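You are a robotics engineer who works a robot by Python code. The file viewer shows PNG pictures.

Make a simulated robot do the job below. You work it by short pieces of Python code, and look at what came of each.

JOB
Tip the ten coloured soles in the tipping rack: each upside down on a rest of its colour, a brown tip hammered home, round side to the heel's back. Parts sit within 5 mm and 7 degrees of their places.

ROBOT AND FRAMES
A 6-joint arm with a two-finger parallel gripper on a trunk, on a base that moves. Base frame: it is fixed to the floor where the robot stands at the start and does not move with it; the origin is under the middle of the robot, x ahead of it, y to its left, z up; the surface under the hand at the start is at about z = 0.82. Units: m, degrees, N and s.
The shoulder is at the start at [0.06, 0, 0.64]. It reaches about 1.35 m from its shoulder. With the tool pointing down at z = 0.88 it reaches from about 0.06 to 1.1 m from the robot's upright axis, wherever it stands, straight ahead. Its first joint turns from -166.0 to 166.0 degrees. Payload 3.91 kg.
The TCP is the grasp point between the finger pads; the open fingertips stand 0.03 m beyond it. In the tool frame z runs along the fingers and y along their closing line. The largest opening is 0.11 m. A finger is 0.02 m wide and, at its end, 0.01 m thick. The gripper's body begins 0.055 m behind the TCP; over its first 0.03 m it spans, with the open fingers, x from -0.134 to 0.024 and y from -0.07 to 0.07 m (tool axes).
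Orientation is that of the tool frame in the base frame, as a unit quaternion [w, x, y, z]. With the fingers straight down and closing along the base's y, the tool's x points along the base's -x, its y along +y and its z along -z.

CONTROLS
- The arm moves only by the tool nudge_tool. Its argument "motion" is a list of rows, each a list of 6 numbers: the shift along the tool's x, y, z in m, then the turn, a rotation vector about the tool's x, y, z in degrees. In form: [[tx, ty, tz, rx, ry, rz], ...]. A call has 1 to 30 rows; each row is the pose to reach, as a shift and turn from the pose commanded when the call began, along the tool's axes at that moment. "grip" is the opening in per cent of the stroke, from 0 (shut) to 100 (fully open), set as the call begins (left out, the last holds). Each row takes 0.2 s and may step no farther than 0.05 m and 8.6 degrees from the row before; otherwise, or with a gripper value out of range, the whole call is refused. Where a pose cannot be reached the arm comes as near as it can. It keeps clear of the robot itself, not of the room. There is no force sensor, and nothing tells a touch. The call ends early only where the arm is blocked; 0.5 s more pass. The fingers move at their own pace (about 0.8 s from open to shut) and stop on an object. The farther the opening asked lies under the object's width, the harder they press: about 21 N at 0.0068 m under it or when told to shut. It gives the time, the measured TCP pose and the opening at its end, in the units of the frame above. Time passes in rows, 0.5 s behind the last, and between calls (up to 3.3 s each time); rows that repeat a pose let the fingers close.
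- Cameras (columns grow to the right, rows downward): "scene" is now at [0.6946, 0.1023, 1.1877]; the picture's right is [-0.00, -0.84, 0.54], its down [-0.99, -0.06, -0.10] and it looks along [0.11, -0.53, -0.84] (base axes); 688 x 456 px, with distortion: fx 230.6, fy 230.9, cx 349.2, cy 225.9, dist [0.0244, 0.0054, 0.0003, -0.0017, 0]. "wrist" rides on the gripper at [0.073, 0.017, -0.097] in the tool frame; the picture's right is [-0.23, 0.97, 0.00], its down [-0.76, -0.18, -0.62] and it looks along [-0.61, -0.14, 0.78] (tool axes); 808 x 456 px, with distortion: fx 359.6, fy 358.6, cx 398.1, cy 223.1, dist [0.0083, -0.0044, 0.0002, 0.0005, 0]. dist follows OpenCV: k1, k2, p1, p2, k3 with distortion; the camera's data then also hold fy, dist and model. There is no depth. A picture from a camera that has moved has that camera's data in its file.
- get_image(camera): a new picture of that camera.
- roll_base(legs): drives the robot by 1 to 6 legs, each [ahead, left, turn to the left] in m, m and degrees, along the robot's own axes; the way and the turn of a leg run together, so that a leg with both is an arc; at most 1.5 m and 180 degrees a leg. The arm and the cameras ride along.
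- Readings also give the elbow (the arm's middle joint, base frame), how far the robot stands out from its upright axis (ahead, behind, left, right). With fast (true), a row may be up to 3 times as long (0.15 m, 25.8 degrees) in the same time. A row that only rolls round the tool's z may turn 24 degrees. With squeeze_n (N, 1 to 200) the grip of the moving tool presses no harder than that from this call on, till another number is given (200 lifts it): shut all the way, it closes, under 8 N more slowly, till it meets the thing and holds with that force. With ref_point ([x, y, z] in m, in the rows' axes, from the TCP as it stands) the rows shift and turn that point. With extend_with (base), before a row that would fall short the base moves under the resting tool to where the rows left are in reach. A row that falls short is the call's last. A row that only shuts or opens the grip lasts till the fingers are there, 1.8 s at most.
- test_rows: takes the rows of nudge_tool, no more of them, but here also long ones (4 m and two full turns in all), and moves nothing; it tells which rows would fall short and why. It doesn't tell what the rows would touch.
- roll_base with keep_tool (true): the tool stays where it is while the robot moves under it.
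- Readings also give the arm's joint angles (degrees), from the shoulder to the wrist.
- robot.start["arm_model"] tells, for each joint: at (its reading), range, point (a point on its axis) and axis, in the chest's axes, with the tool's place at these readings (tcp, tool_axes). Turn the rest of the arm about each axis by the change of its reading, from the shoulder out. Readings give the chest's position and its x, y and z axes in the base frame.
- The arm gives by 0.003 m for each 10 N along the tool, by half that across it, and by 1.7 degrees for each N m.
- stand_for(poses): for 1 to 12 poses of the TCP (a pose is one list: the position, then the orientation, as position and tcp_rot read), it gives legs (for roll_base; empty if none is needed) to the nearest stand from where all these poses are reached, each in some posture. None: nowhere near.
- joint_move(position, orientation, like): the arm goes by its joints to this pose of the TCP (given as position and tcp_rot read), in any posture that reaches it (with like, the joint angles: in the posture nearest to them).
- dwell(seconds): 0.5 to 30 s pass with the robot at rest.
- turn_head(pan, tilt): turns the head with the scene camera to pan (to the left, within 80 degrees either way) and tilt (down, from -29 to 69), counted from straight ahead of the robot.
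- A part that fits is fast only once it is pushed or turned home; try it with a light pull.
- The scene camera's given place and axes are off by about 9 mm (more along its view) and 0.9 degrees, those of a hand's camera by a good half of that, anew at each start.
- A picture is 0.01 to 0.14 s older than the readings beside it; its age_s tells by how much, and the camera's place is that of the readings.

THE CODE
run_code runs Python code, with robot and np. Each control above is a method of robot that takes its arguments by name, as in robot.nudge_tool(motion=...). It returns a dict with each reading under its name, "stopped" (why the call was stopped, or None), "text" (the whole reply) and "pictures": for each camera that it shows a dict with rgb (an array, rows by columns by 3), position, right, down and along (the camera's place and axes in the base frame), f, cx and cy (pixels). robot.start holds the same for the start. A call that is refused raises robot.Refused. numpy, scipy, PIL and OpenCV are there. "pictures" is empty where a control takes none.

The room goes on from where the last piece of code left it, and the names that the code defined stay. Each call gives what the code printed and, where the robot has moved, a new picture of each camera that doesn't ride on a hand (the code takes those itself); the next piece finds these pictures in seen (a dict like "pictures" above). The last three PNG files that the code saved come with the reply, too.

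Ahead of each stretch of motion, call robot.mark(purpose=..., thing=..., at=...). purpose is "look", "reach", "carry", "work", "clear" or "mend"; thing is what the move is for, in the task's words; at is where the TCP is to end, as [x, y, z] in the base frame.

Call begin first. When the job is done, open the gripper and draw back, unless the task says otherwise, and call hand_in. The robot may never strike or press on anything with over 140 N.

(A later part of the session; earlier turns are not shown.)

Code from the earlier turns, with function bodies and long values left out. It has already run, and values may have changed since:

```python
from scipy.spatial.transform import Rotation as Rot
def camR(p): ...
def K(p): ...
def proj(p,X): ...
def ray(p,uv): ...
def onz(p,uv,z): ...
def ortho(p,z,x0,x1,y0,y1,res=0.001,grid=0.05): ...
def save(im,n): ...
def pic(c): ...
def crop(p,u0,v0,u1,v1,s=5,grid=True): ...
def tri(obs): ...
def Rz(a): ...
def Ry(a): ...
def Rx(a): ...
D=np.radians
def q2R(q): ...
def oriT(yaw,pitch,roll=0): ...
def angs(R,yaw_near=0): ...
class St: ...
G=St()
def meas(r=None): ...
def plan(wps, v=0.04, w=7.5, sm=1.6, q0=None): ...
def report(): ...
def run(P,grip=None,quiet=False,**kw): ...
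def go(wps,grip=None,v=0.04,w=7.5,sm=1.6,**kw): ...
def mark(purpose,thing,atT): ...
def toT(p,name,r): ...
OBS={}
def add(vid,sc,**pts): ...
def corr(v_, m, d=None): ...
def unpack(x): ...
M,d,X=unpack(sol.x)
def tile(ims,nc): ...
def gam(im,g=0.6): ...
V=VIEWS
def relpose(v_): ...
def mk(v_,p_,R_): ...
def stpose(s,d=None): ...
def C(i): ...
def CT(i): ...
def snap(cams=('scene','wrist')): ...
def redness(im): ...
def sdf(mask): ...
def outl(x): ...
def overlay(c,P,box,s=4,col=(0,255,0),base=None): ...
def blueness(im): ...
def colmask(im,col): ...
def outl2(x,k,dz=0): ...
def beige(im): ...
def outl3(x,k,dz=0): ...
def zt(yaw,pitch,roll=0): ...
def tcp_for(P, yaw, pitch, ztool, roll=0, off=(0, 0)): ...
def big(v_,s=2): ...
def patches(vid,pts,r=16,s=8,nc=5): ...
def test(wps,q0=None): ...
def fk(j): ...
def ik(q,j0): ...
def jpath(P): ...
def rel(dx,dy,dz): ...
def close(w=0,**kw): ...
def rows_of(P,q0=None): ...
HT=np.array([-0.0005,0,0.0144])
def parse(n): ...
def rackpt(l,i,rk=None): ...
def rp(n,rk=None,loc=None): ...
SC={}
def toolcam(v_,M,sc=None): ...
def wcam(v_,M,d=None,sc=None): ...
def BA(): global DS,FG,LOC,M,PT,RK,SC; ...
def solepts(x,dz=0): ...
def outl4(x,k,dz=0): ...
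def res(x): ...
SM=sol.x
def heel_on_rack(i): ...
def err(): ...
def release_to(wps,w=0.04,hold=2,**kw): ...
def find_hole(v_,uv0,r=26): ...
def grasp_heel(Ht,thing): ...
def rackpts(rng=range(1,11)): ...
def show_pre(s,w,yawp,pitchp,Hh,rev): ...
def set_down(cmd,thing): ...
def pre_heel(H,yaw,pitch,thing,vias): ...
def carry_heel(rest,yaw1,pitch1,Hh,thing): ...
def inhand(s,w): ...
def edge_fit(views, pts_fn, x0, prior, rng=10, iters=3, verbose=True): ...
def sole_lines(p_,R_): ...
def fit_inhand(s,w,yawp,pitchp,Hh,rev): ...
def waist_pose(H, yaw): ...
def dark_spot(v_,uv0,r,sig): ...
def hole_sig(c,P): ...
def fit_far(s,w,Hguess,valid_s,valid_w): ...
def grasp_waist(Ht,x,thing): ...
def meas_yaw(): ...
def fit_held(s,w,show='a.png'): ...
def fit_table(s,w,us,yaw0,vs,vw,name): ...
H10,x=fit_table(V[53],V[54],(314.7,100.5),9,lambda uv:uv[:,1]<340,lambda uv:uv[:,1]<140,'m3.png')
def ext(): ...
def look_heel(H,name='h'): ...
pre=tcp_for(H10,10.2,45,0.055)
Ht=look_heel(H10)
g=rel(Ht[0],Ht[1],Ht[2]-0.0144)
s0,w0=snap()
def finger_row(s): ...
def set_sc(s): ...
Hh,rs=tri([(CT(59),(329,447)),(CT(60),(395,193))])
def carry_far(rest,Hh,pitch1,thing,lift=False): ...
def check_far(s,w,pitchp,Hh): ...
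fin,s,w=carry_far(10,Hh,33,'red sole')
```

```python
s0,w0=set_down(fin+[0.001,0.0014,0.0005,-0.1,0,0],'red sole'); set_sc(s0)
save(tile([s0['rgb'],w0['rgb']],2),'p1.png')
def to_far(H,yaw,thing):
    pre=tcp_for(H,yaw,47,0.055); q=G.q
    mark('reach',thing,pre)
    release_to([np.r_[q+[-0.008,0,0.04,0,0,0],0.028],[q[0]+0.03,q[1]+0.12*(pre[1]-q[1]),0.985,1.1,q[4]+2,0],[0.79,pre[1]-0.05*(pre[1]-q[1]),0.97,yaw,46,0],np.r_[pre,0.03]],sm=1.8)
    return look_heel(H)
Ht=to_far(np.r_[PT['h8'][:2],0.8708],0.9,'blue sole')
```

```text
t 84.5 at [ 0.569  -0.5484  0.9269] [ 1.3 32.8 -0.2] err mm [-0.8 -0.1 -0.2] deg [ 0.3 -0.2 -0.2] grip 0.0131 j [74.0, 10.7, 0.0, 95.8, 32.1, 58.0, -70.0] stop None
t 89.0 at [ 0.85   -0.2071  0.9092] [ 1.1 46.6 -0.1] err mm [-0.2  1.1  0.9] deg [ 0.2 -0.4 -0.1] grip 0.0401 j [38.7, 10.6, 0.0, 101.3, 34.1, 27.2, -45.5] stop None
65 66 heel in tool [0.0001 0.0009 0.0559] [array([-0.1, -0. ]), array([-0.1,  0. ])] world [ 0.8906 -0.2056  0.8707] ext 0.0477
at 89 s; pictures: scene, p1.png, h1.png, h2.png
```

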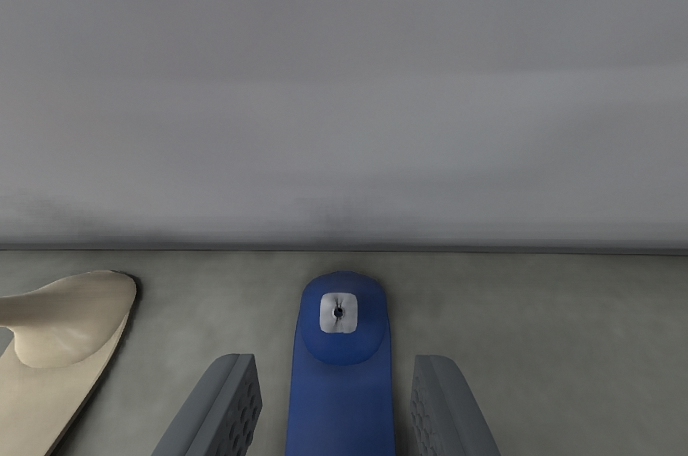

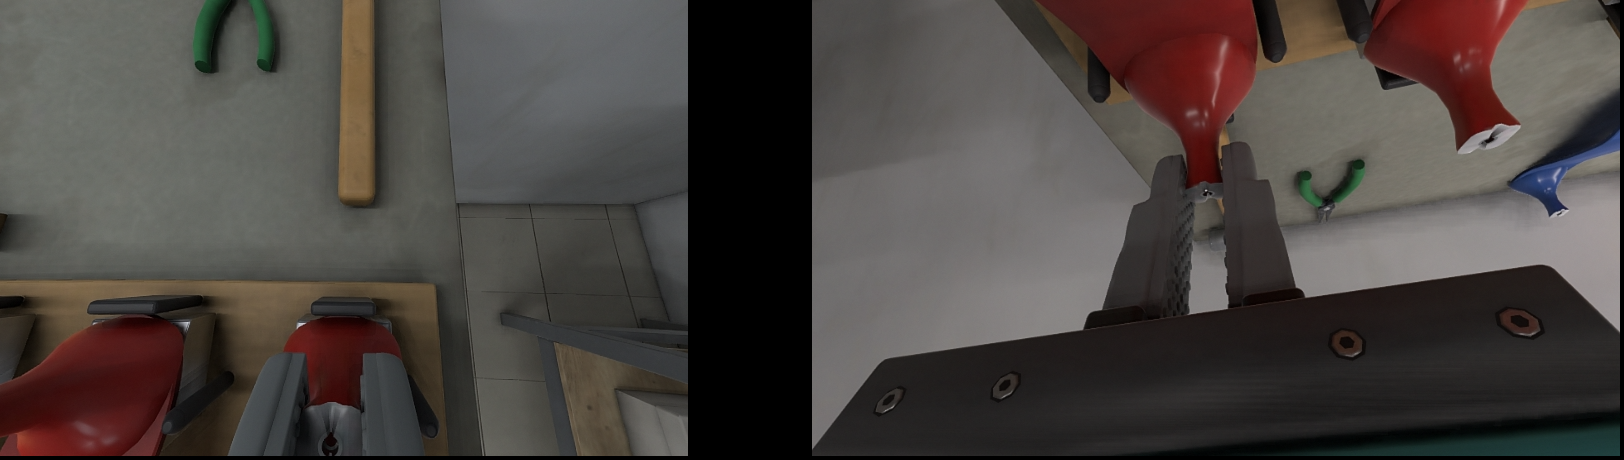

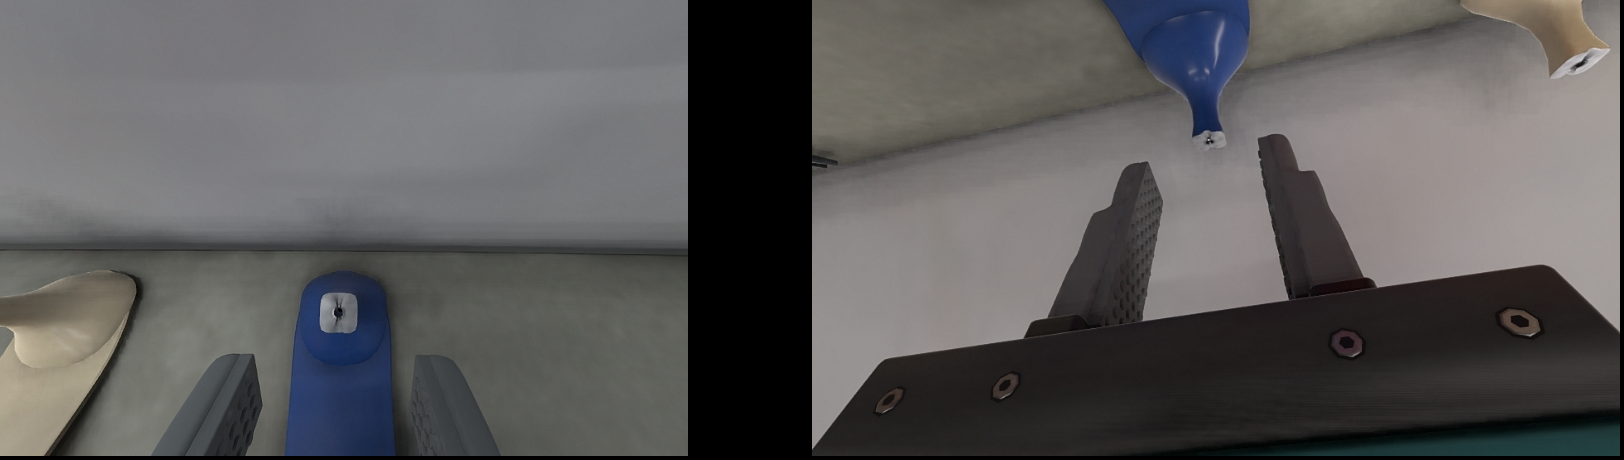

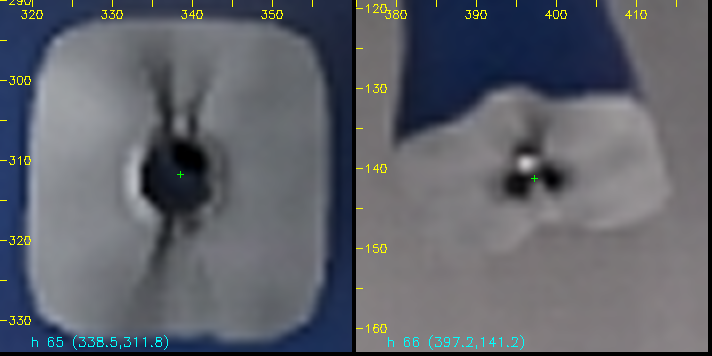

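```python
def far_grasp_carry(Ht,rest,thing):
    g=rel(Ht[0],Ht[1],Ht[2]-0.0144); mark('reach',thing,g)
    go([g],v=0.022,sm=1.2); close()
    s0,w0=snap(); set_sc(s0)
    assert 0.011<G.last['grip_width']<0.016
    us=dark_spot(s0,np.array([329,446]),9,5.5); uw=dark_spot(w0,np.array([395,194]),6,2.6)
    Hh,rs=tri([(CT(s0),us),(CT(w0),uw)]); print('in hand',Hh,us,uw,rs); assert np.linalg.norm(Hh-HT)<0.004
    save(gam(tile(patches(s0['id'],{'h':us},22,8)+patches(w0['id'],{'h':uw},22,8),2)),'h2.png')
    fin,s,w=carry_far(rest,Hh,35,thing,lift=True); check_far(s,w,47,Hh)
    return fin,Hh,s,w
fin,Hh,s,w=far_grasp_carry(Ht,5,'blue sole')
```

```text
t 90.1 at [ 0.88   -0.2078  0.882 ] [ 0.9 47.1  0.1] err mm [-0.5 -0.9  2.1] deg [-0.   0.1  0.1] grip 0.0401 j [37.9, 13.9, 0.0, 100.1, 36.3, 24.8, -47.4] stop None
t 90.7 at [ 0.8804 -0.2079  0.882 ] [ 0.8 47.1  0. ] err mm [-0.2 -1.   2.1] deg [-0.1  0.1  0. ] grip 0.0135 j [37.9, 13.9, 0.0, 100.1, 36.3, 24.9, -47.4] stop None
in hand [-0.001  -0.0003  0.0142] [329.25 447.5 ] [393.25 196.25] [array([1.9, 0.4]), array([ 1.2, -0.2])]
t 94.7 at [ 0.5596 -0.0907  0.956 ] [ 0.9 35.   0.2] err mm [-1.3 -1.2  1. ] deg [-0.2 -0.   0.2] grip 0.0134 j [35.3, -18.2, 0.0, 122.7, 14.6, 42.7, -25.0] stop None
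69 70
edges 21 median 0.44
rpy [-0.4489 -0.5695 -0.6994] lateral offset at seat, ball (mm) [np.float64(-0.3), np.float64(1.6)]
at 95 s; pictures: scene, h2.png, p1.png, p2.png
```

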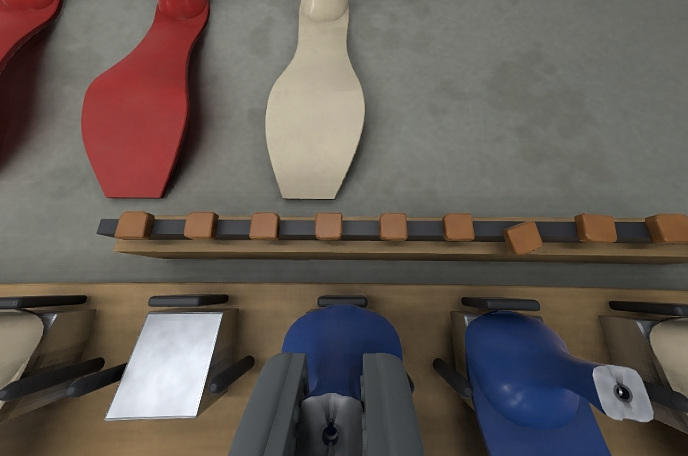

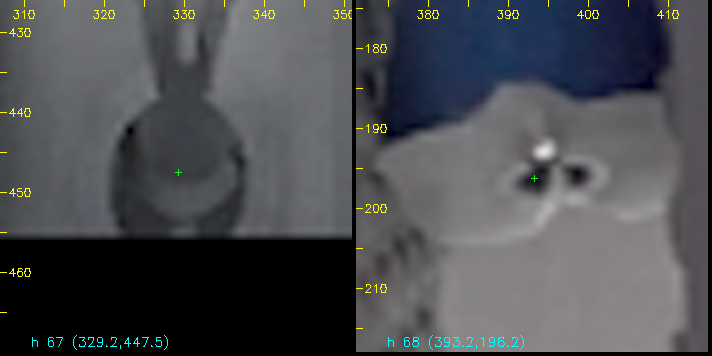

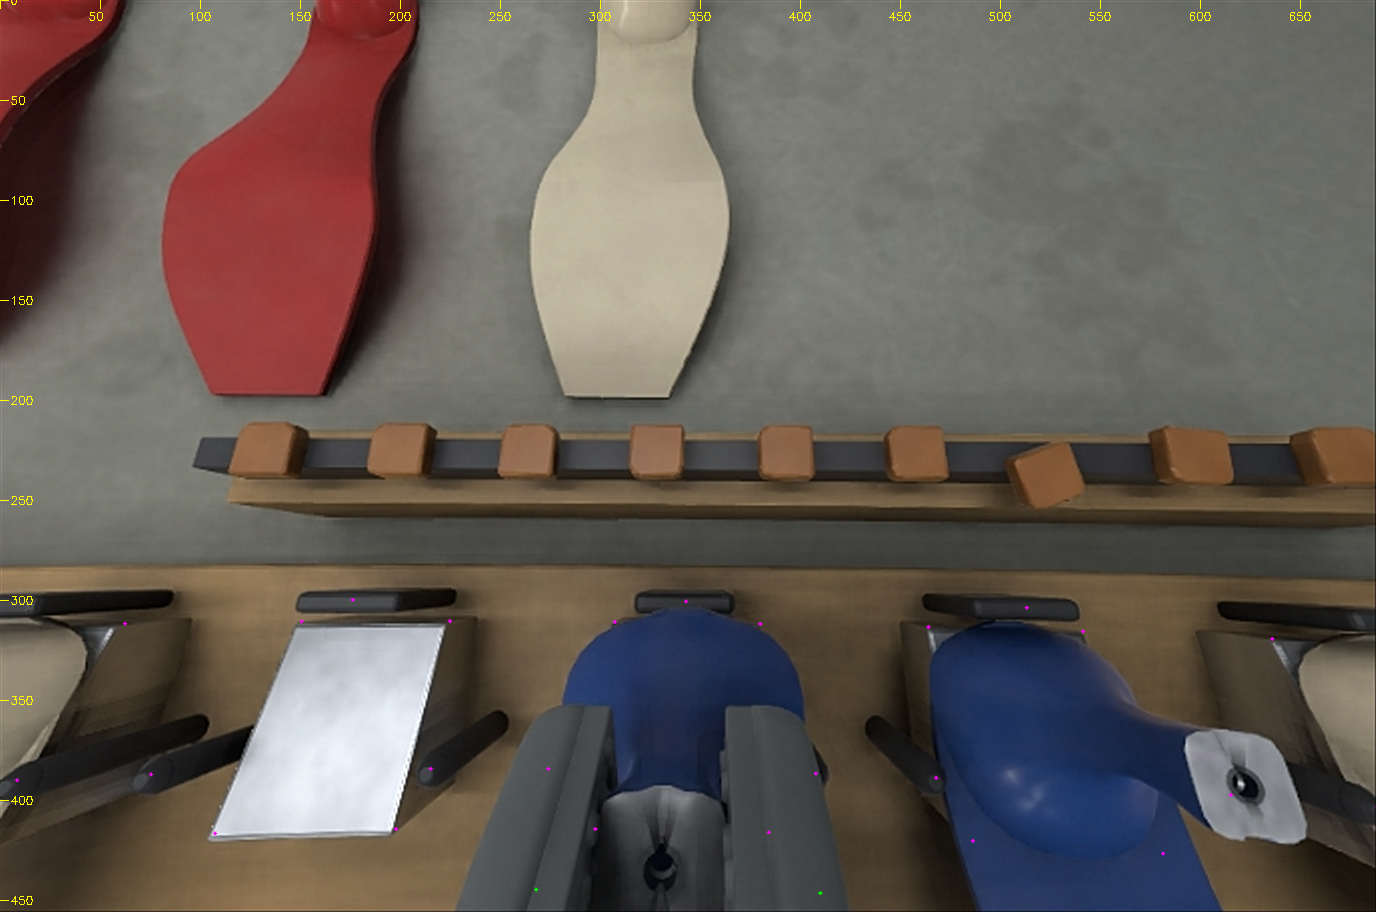

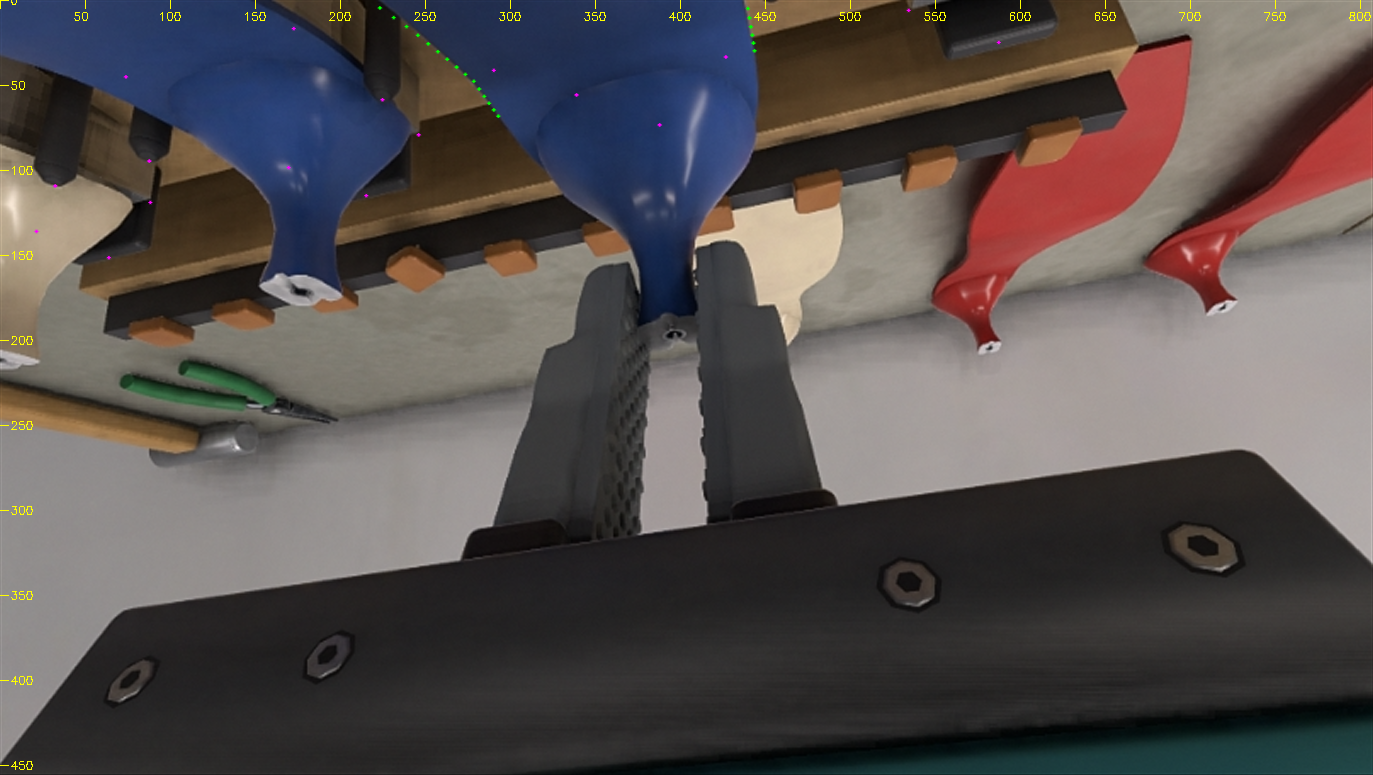

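```python
save(gam(tile([crop(V[67],260,290,420,456,4),crop(V[69],260,290,420,456,4),crop(V[68],200,0,470,220,2.9),crop(V[70],200,0,470,220,2.9)],2),0.7),'m1.png')
save(gam(tile([crop(V[69],430,195,630,270,7),crop(V[70],200,115,340,200,7)],1),0.8),'m2.png')
```

```text
at 95 s; pictures: m1.png, m2.png
```

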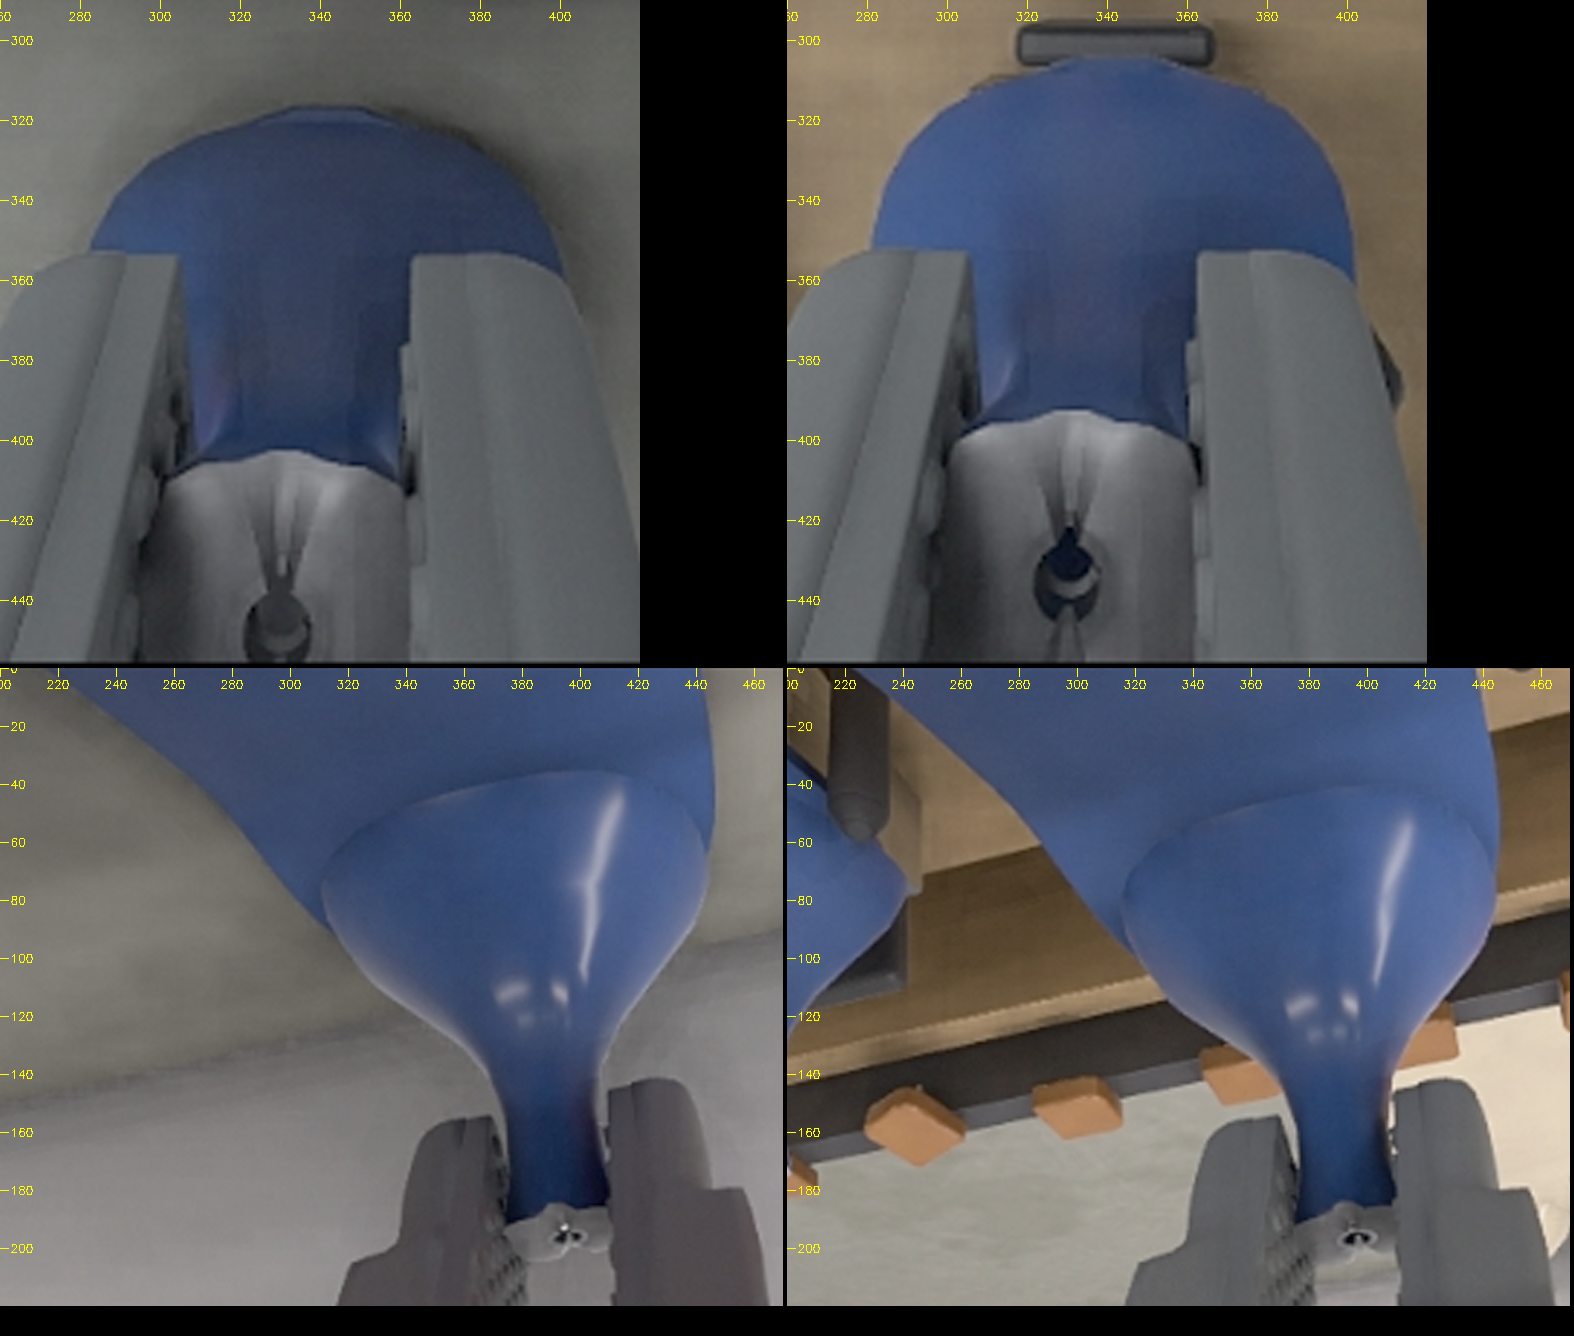

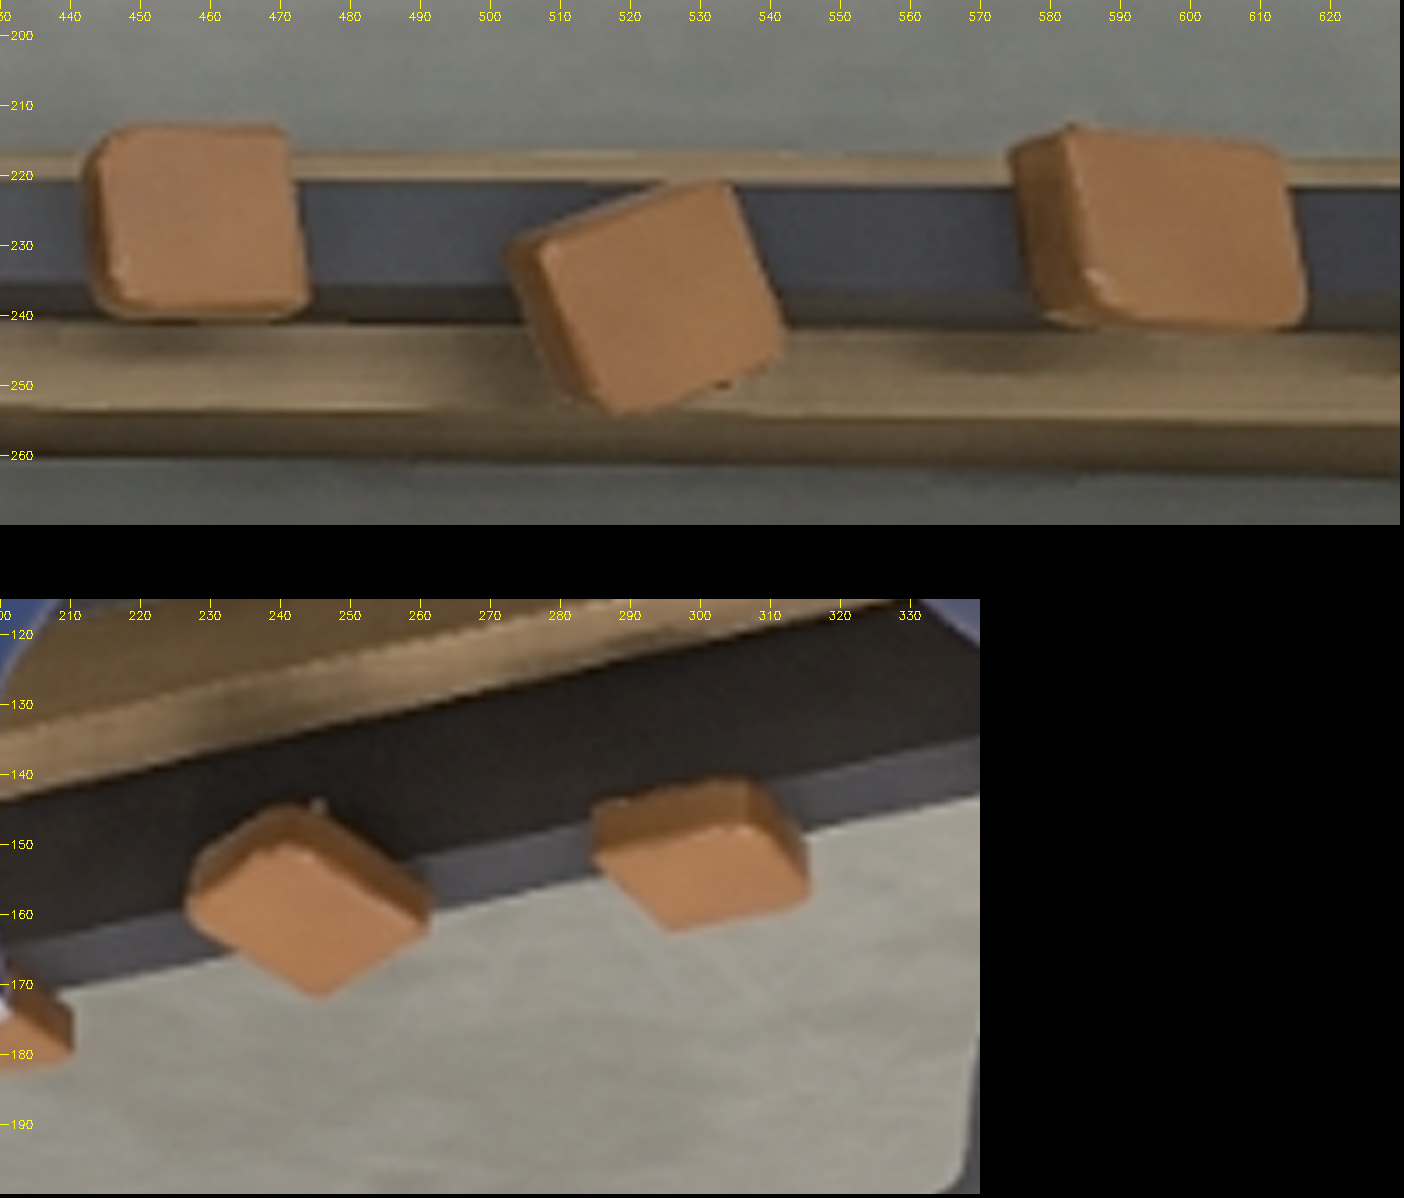

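```python
H0,_=tri([(CT(67),(329.3,449)),(CT(68),(395.5,196))]); H1,rs=tri([(CT(69),(329.5,435.5)),(CT(70),(396.3,196.5))]); print(H0,H1,rs)
Rb=oriT(0,47).T
def onplane(c,uv,P0,n):
    d=ray(c,uv)[0]; return c['position']+d*((P0-c['position'])@n)/(d@n)
B0=onplane(CT(67),(341,316.5),H0+Rb@[0,0,-0.048],Rb@[0,0,1]); F0=onplane(CT(68),(378,37.5),H0+Rb@[0,0,-0.046],Rb@[0,0,1])
print('back, front rel. heel top',Rb.T@(B0-H0),Rb.T@(F0-H0))
for a in (0,-1,-2,-3,-4):
    Rr=Rb@Ry(D(a))@Rb.T
    print(a,proj(CT(69),H1+Rr@(B0-H0)),'want 304',proj(CT(70),H1+Rr@(F0-H0)),'want 43')
save(gam(tile([crop(V[33],0,70,344,170,4),crop(V[33],344,70,688,170,4),crop(V[17],260,70,604,170,4)],1),0.8),'m1.png')
```

```text
[-0.0009  0.0001  0.014 ] [-0.0022  0.0002  0.0155] [array([0.1, 0. ]), array([ 0.1, -0. ])]
back, front rel. heel top [ 0.0307  0.0006 -0.048 ] [-0.0208  0.0057 -0.046 ]
0 [341.0446 311.6325] want 304 [379.3433  40.7805] want 43
-1 [341.0408 309.5657] want 304 [379.6908  41.1898] want 43
-2 [341.035  307.5134] want 304 [380.0443  41.6455] want 43
-3 [341.0271 305.4752] want 304 [380.4034  42.1464] want 43
-4 [341.0171 303.4509] want 304 [380.768   42.6913] want 43
at 95 s; pictures: m1.png
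```

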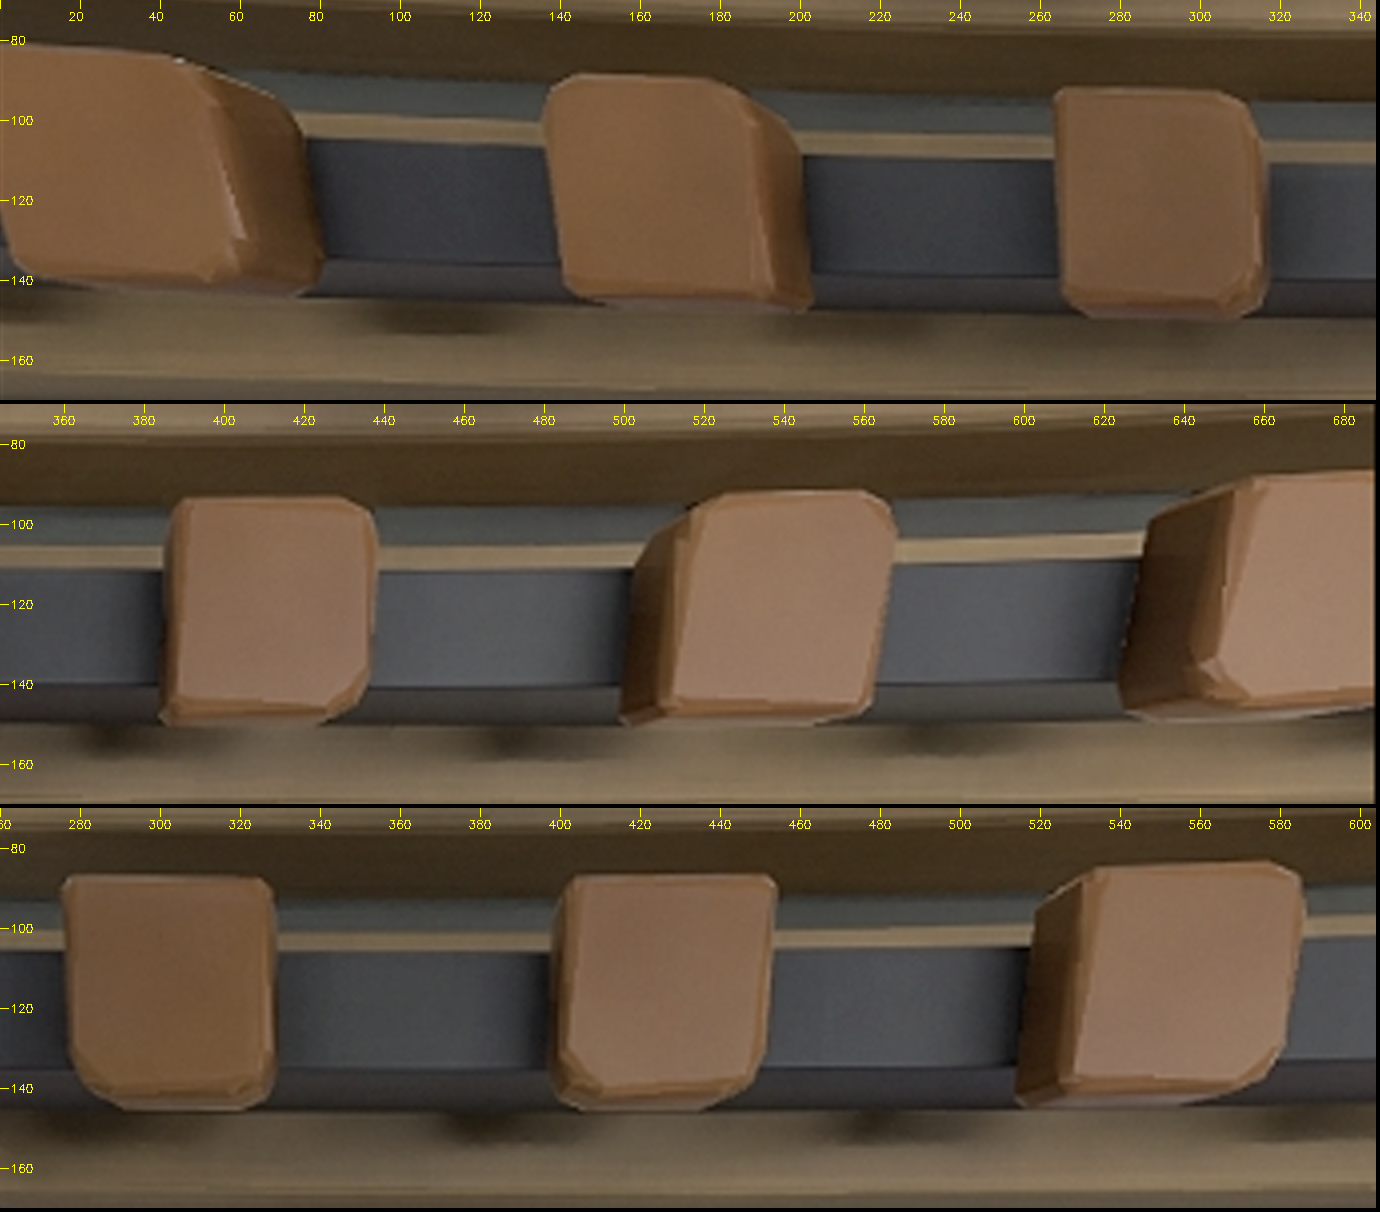

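```python
fin=tcp_for(heel_on_rack(5),1.5,31.2,H1[2],off=(H1[0],0))
s0,w0=set_down(fin+[0.0,0.0018,0.0005,0,0,0],'blue sole'); set_sc(s0)
save(tile([s0['rgb'],w0['rgb']],2),'p1.png')
H6=tri([(C(0),OBS['h6'][0]),(C(70),(463,207))])[0]; print(H6)
Ht=to_far(np.array([0.890,-0.059,0.8708]),0.9,'beige sole')
```

```text
t 95.8 at [ 0.5595 -0.088   0.9284] [ 1.4 30.8  0.1] err mm [-2.4 -0.3  1.8] deg [-0.1 -0.4  0.1] grip 0.0134 j [34.5, -16.6, 0.0, 123.7, 12.6, 43.8, -23.7] stop None
[ 0.885  -0.0544  0.8606]
t 100.0 at [ 0.849  -0.0597  0.9077] [ 0.8 46.8  0.1] err mm [-0.8 -0.1 -0.6] deg [-0.1 -0.2  0.1] grip 0.0403 j [26.3, 7.4, 0.0, 105.6, 16.8, 21.2, -21.3] stop None
73 74 heel in tool [-0.0006  0.0003  0.0547] [array([-0.1, -0. ]), array([-0.1,  0. ])] world [ 0.8892 -0.0588  0.8707] ext 0.0481
at 100 s; pictures: scene, p1.png, h1.png, h2.png
```

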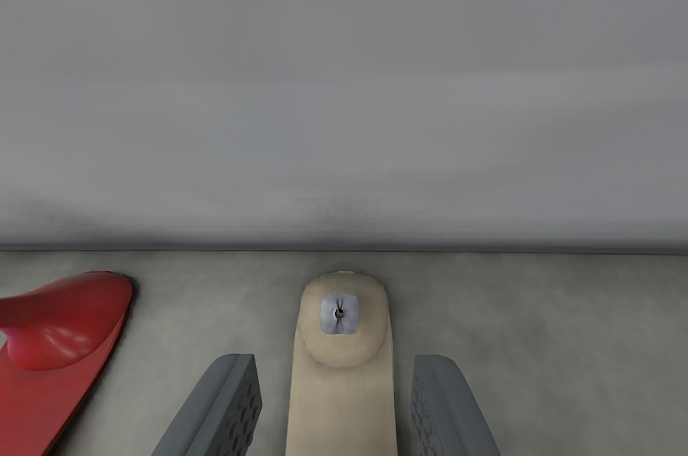

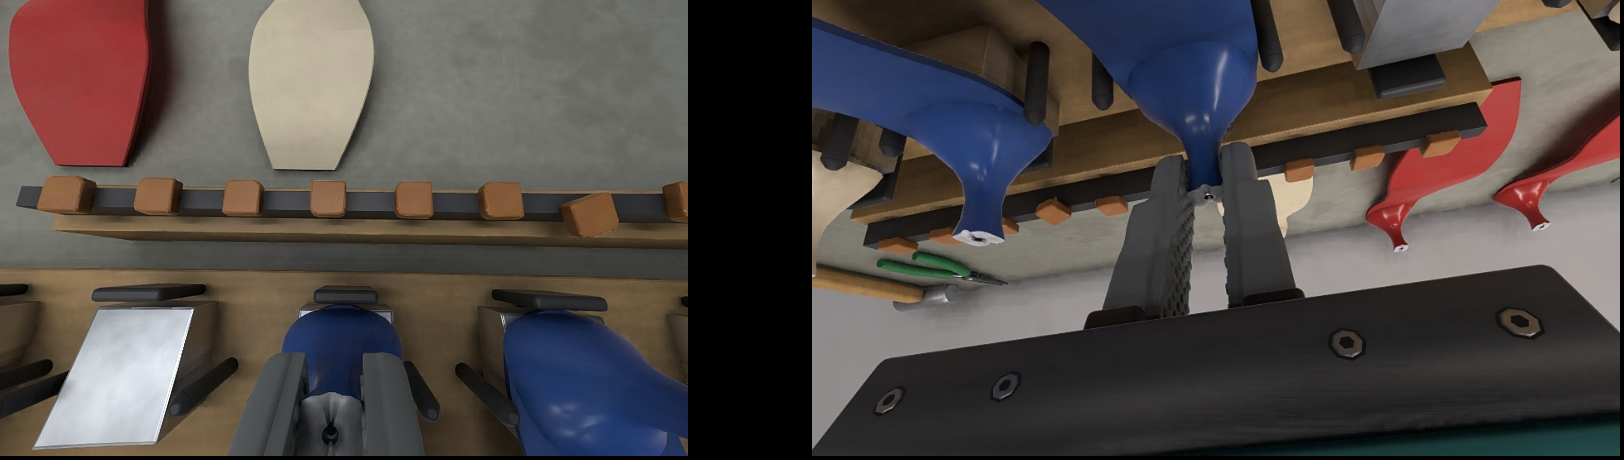

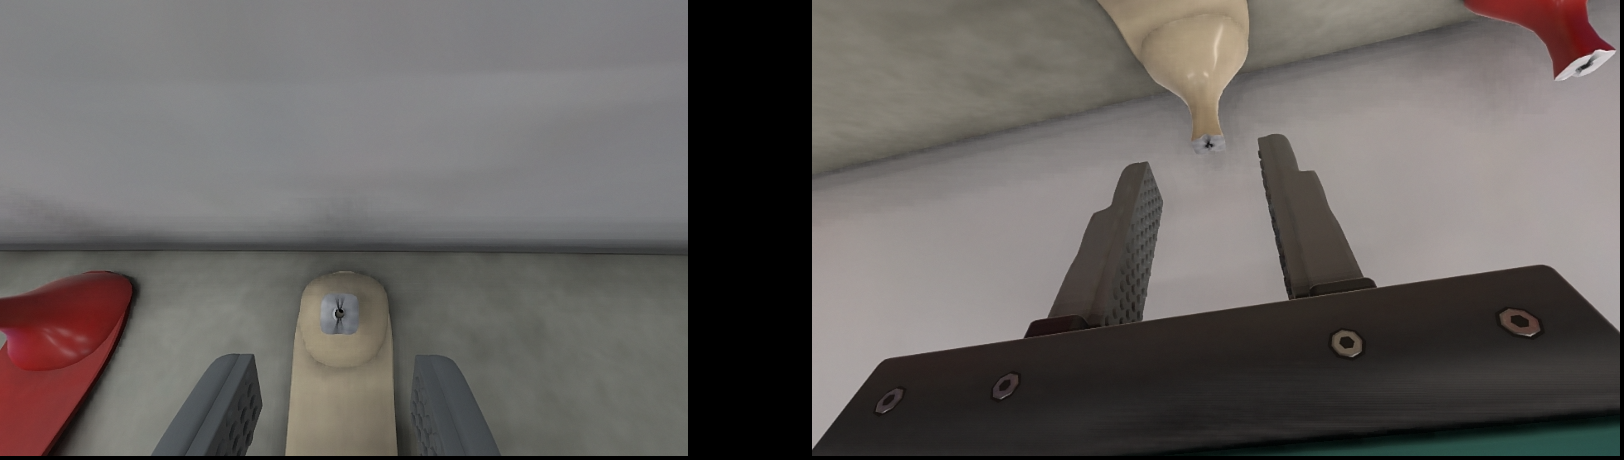

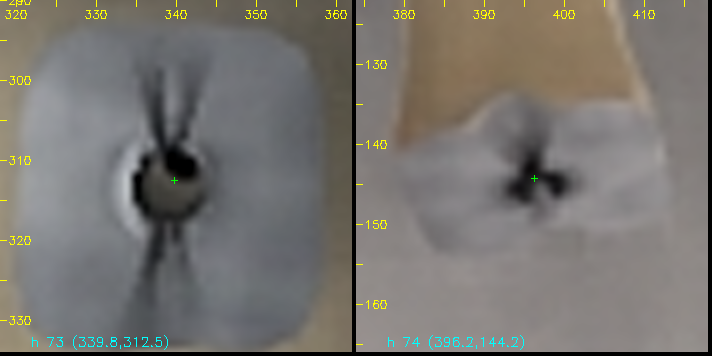

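```python
def toe_clear(P,Hh,pitchp):
    Q=np.r_[[G.q],P]; S=solepts(SM,-0.003)@oriT(0,pitchp)+Hh; worst={'tips':1,'heels':1}
    for a,b in zip(Q[:-1],Q[1:]):
        for t in np.linspace(0,1,5):
            q=a+(b-a)*t; W=S@oriT(*q[3:]).T+q[:3]
            m=(W[:,0]<0.655)&(W[:,0]>0.61)&(W[:,1]<0.07)&(W[:,1]>-0.34)
            if m.any(): worst['tips']=min(worst['tips'],W[m,2].min()-0.88)
            m=(W[:,0]<0.6)&(W[:,0]>0.55)
            if m.any() and q[0]>0.6: worst['heels']=min(worst['heels'],W[m,2].min()-0.917)
    return worst
def carry_far(rest,Hh,pitch1,thing,lift=True):
    fin=tcp_for(heel_on_rack(rest),1.1,pitch1,Hh[2],off=(Hh[0],0)); pre=fin+[-0.002,0,0.03,0,0,0]; q=G.q
    P=plan([np.r_[q+[-0.008,0,0.09,0,-1.5,0],0.03],[0.82,q[1]+0.1*(pre[1]-q[1]),1.005,1.1,pitch1+3,0],[pre[0]+0.015,pre[1],1.005,1.1,pitch1,0],np.r_[pre,0.03]],sm=1.6)
    cl=toe_clear(P,Hh,47); print(cl); assert min(cl.values())>0.015
    t=robot.test_rows(motion=rows_of(P))['text']; assert t.startswith('every'),t
    mark('carry',thing,fin); run(P)
    s,w=snap(); set_sc(s); print(s['id'],w['id'])
    return fin,s,w
fin,Hh,s,w=far_grasp_carry(Ht,4,'beige sole')
print(dark_spot(s,np.array([329,446]),12,5.5),dark_spot(w,np.array([395,194]),6,2.6))
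```

```text
t 101.4 at [ 0.8787 -0.0573  0.8802] [ 0.8 46.8  0.1] err mm [-0.9  1.6 -1.1] deg [-0.1 -0.2  0.1] grip 0.0403 j [25.8, 10.9, 0.0, 104.1, 17.5, 19.1, -21.8] stop None
t 102.2 at [ 0.8762 -0.0576  0.8805] [ 0.9 47.   0.1] err mm [-3.4  1.3 -0.8] deg [-0.  -0.   0.1] grip 0.0136 j [25.7, 10.7, 0.0, 104.3, 17.8, 18.7, -22.1] stop None
in hand [-0.0003 -0.0002  0.0148] [330.75 446.75] [394.  193.5] [array([0.4, 0.1]), array([ 0.2, -0. ])]
{'tips': np.float64(0.04581231886227233), 'heels': np.float64(0.027513812474124988)}
t 106.4 at [0.5575 0.0043 0.9558] [ 1.  35.2  0. ] err mm [-2.6  1.7 -0. ] deg [-0.1  0.2  0. ] grip 0.0 j [21.8, -20.0, 0.0, 124.1, 3.4, 40.7, -5.6] stop None
77 78
edges 9 median 0.91
rpy [ 3.991  -0.0148  4.7048] lateral offset at seat, ball (mm) [np.float64(2.9), np.float64(-10.4)]
[338.75 447.5 ] [397.25 188.5 ]
at 106 s; pictures: scene, h2.png, p1.png, p2.png
```

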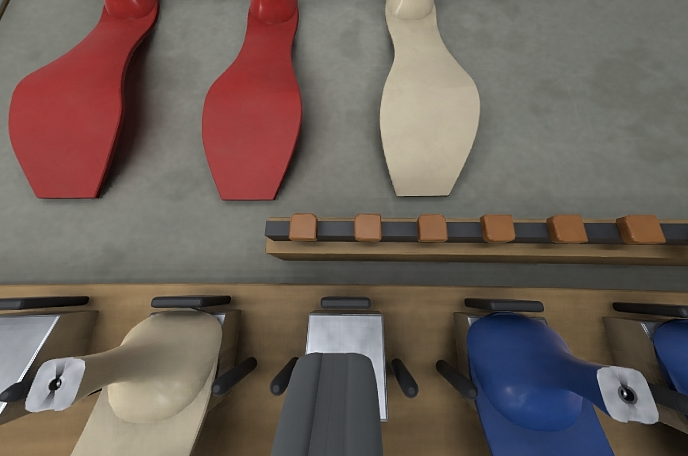

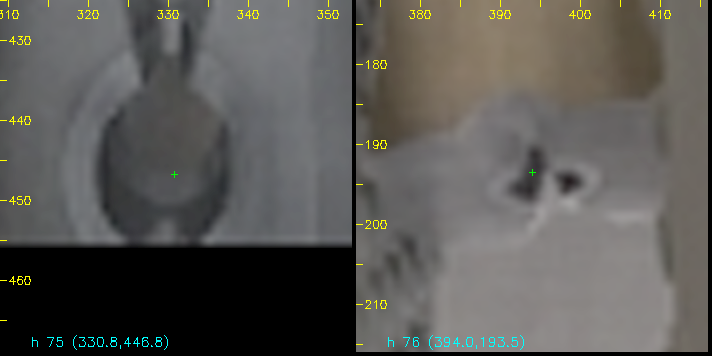

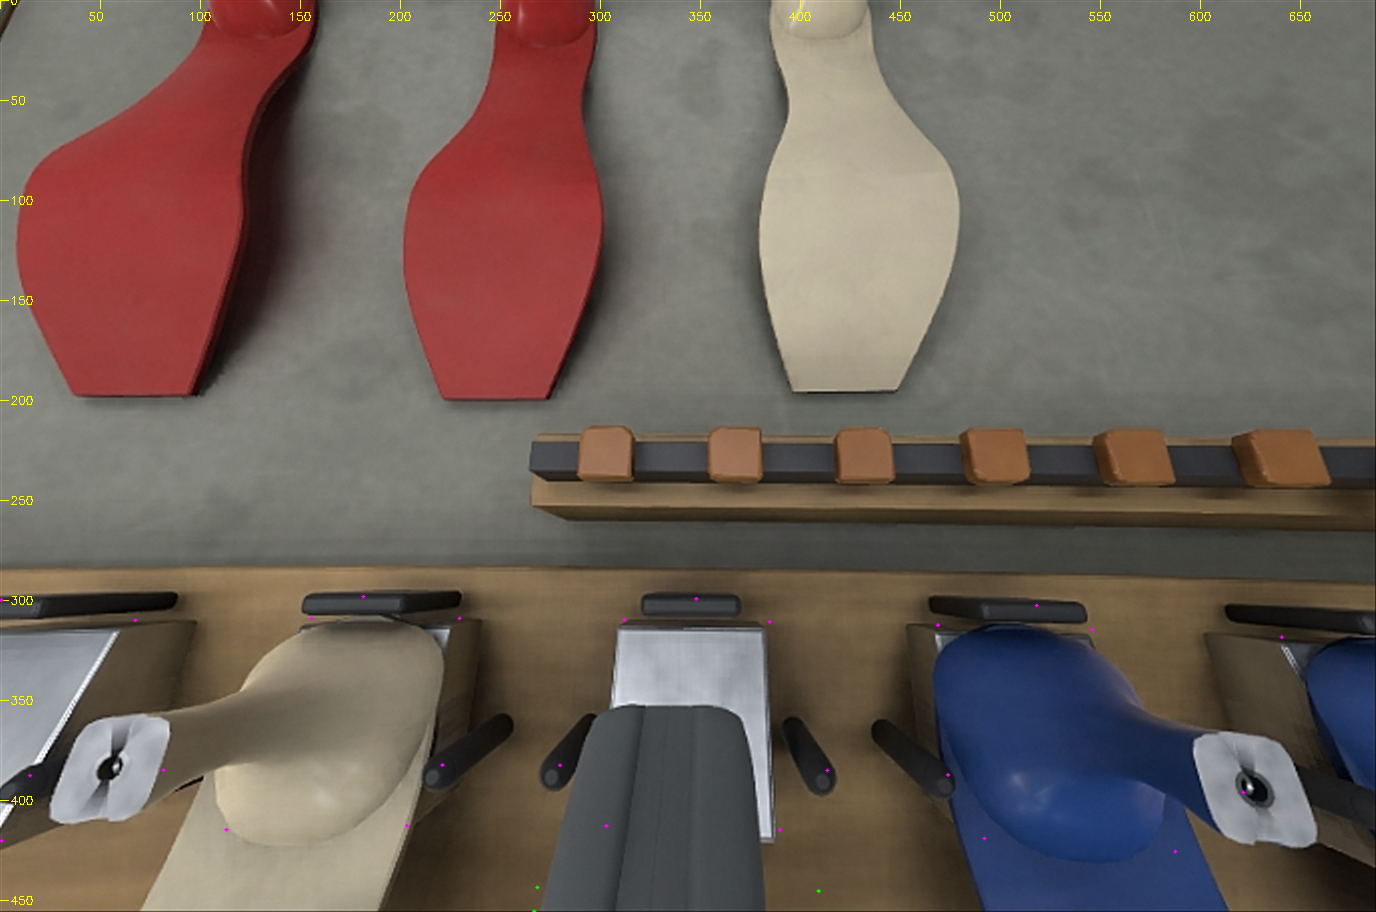

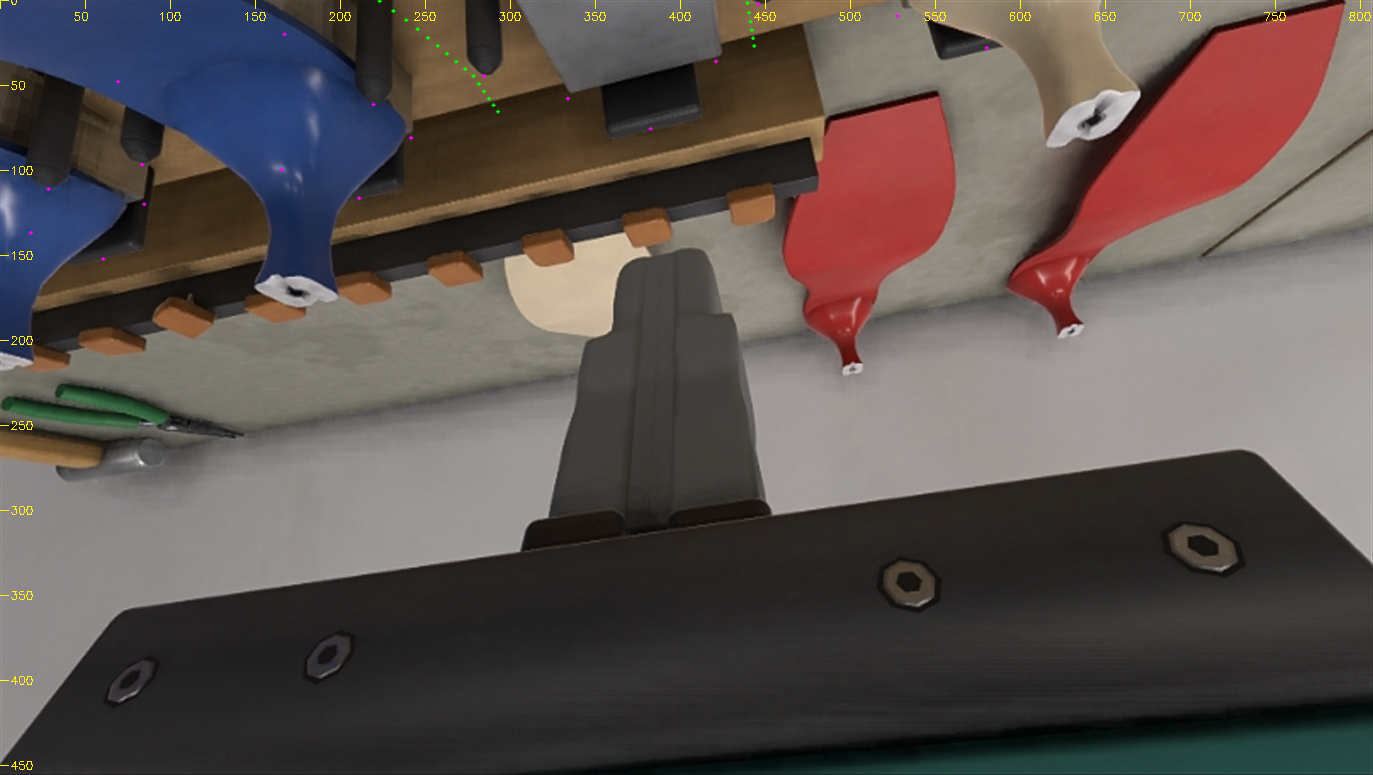

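```python
save(gam(tile([crop(V[i],250,280,430,456,3) for i in (57,67,75)]+[crop(V[i],200,0,500,230,1.8) for i in (58,68,76)],3),0.7),'m1.png')
for i in (58,68,76):
    s,w=V[i-1],V[i]; Hh,_=tri([(CT(s),dark_spot(s,np.array([329,446]),9,5.5)),(CT(w),dark_spot(w,np.array([395,194]),6,2.6))]); pp=45 if i==58 else 47
    Rb=oriT(0,pp).T; B=onplane(CT(s),(341,np.argmax(np.abs(np.diff(s['rgb'][295:330,335:348].astype(float).mean(1),axis=0)).sum(1))+295.5),Hh+Rb@[0,0,-0.048],Rb@[0,0,1]); print(i,Hh,Rb.T@(B-Hh))
print(onz(C(77),[(396,196),(448,196),(221,200),(274,200)],0.8225)); print(onz(C(69),[(283,198.3),(334,198.5),(105,197),(162,197)],0.8225))
print('heel now',onz(C(77),[(407,20)],0.824),onz(C(69),[(323,21)],0.824))
for l in G.log[-12:]: print(l[0].round(4),l[3])
```

```text
58 [-0.0004 -0.0002  0.0149] [ 0.0299  0.001  -0.048 ]
68 [-0.001  -0.0003  0.0142] [ 0.0301  0.001  -0.048 ]
76 [-0.0003 -0.0002  0.0148] [ 0.0303  0.0009 -0.048 ]
[[ 0.6757 -0.0347  0.8225]
 [ 0.6764 -0.0783  0.8225]
 [ 0.6693  0.1137  0.8225]
 [ 0.6702  0.0689  0.8225]]
[[ 0.6735 -0.0335  0.8225]
 [ 0.674  -0.0769  0.8225]
 [ 0.6716  0.1144  0.8225]
 [ 0.6727  0.0684  0.8225]]
heel now [[ 0.8726 -0.051   0.824 ]] [[ 0.8712 -0.0583  0.824 ]]
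[ 0.8472 -0.3512  0.9262 10.2    42.      0.    ] 0.0131
[ 0.5668 -0.5497  0.9566  1.1    33.      0.    ] 0.0131
[ 0.5698 -0.5483  0.9271  1.     33.      0.    ] 0.0131
[ 0.8503 -0.2082  0.9083  0.9    47.      0.    ] 0.0401
[ 0.8805 -0.2069  0.8799  0.9    47.      0.    ] 0.0401
[ 0.8805 -0.2069  0.8799  0.9    47.      0.    ] 0.0135
[ 0.5609 -0.0895  0.955   1.1    35.      0.    ] 0.0134
[ 0.5619 -0.0877  0.9266  1.5    31.2     0.    ] 0.0134
[ 0.8498 -0.0596  0.9083  0.9    47.      0.    ] 0.0403
[ 0.8796 -0.0589  0.8813  0.9    47.      0.    ] 0.0403
[ 0.8796 -0.0589  0.8813  0.9    47.      0.    ] 0.0136
[ 0.5601  0.0026  0.9558  1.1    35.      0.    ] 0.0
at 106 s; pictures: m1.png
```

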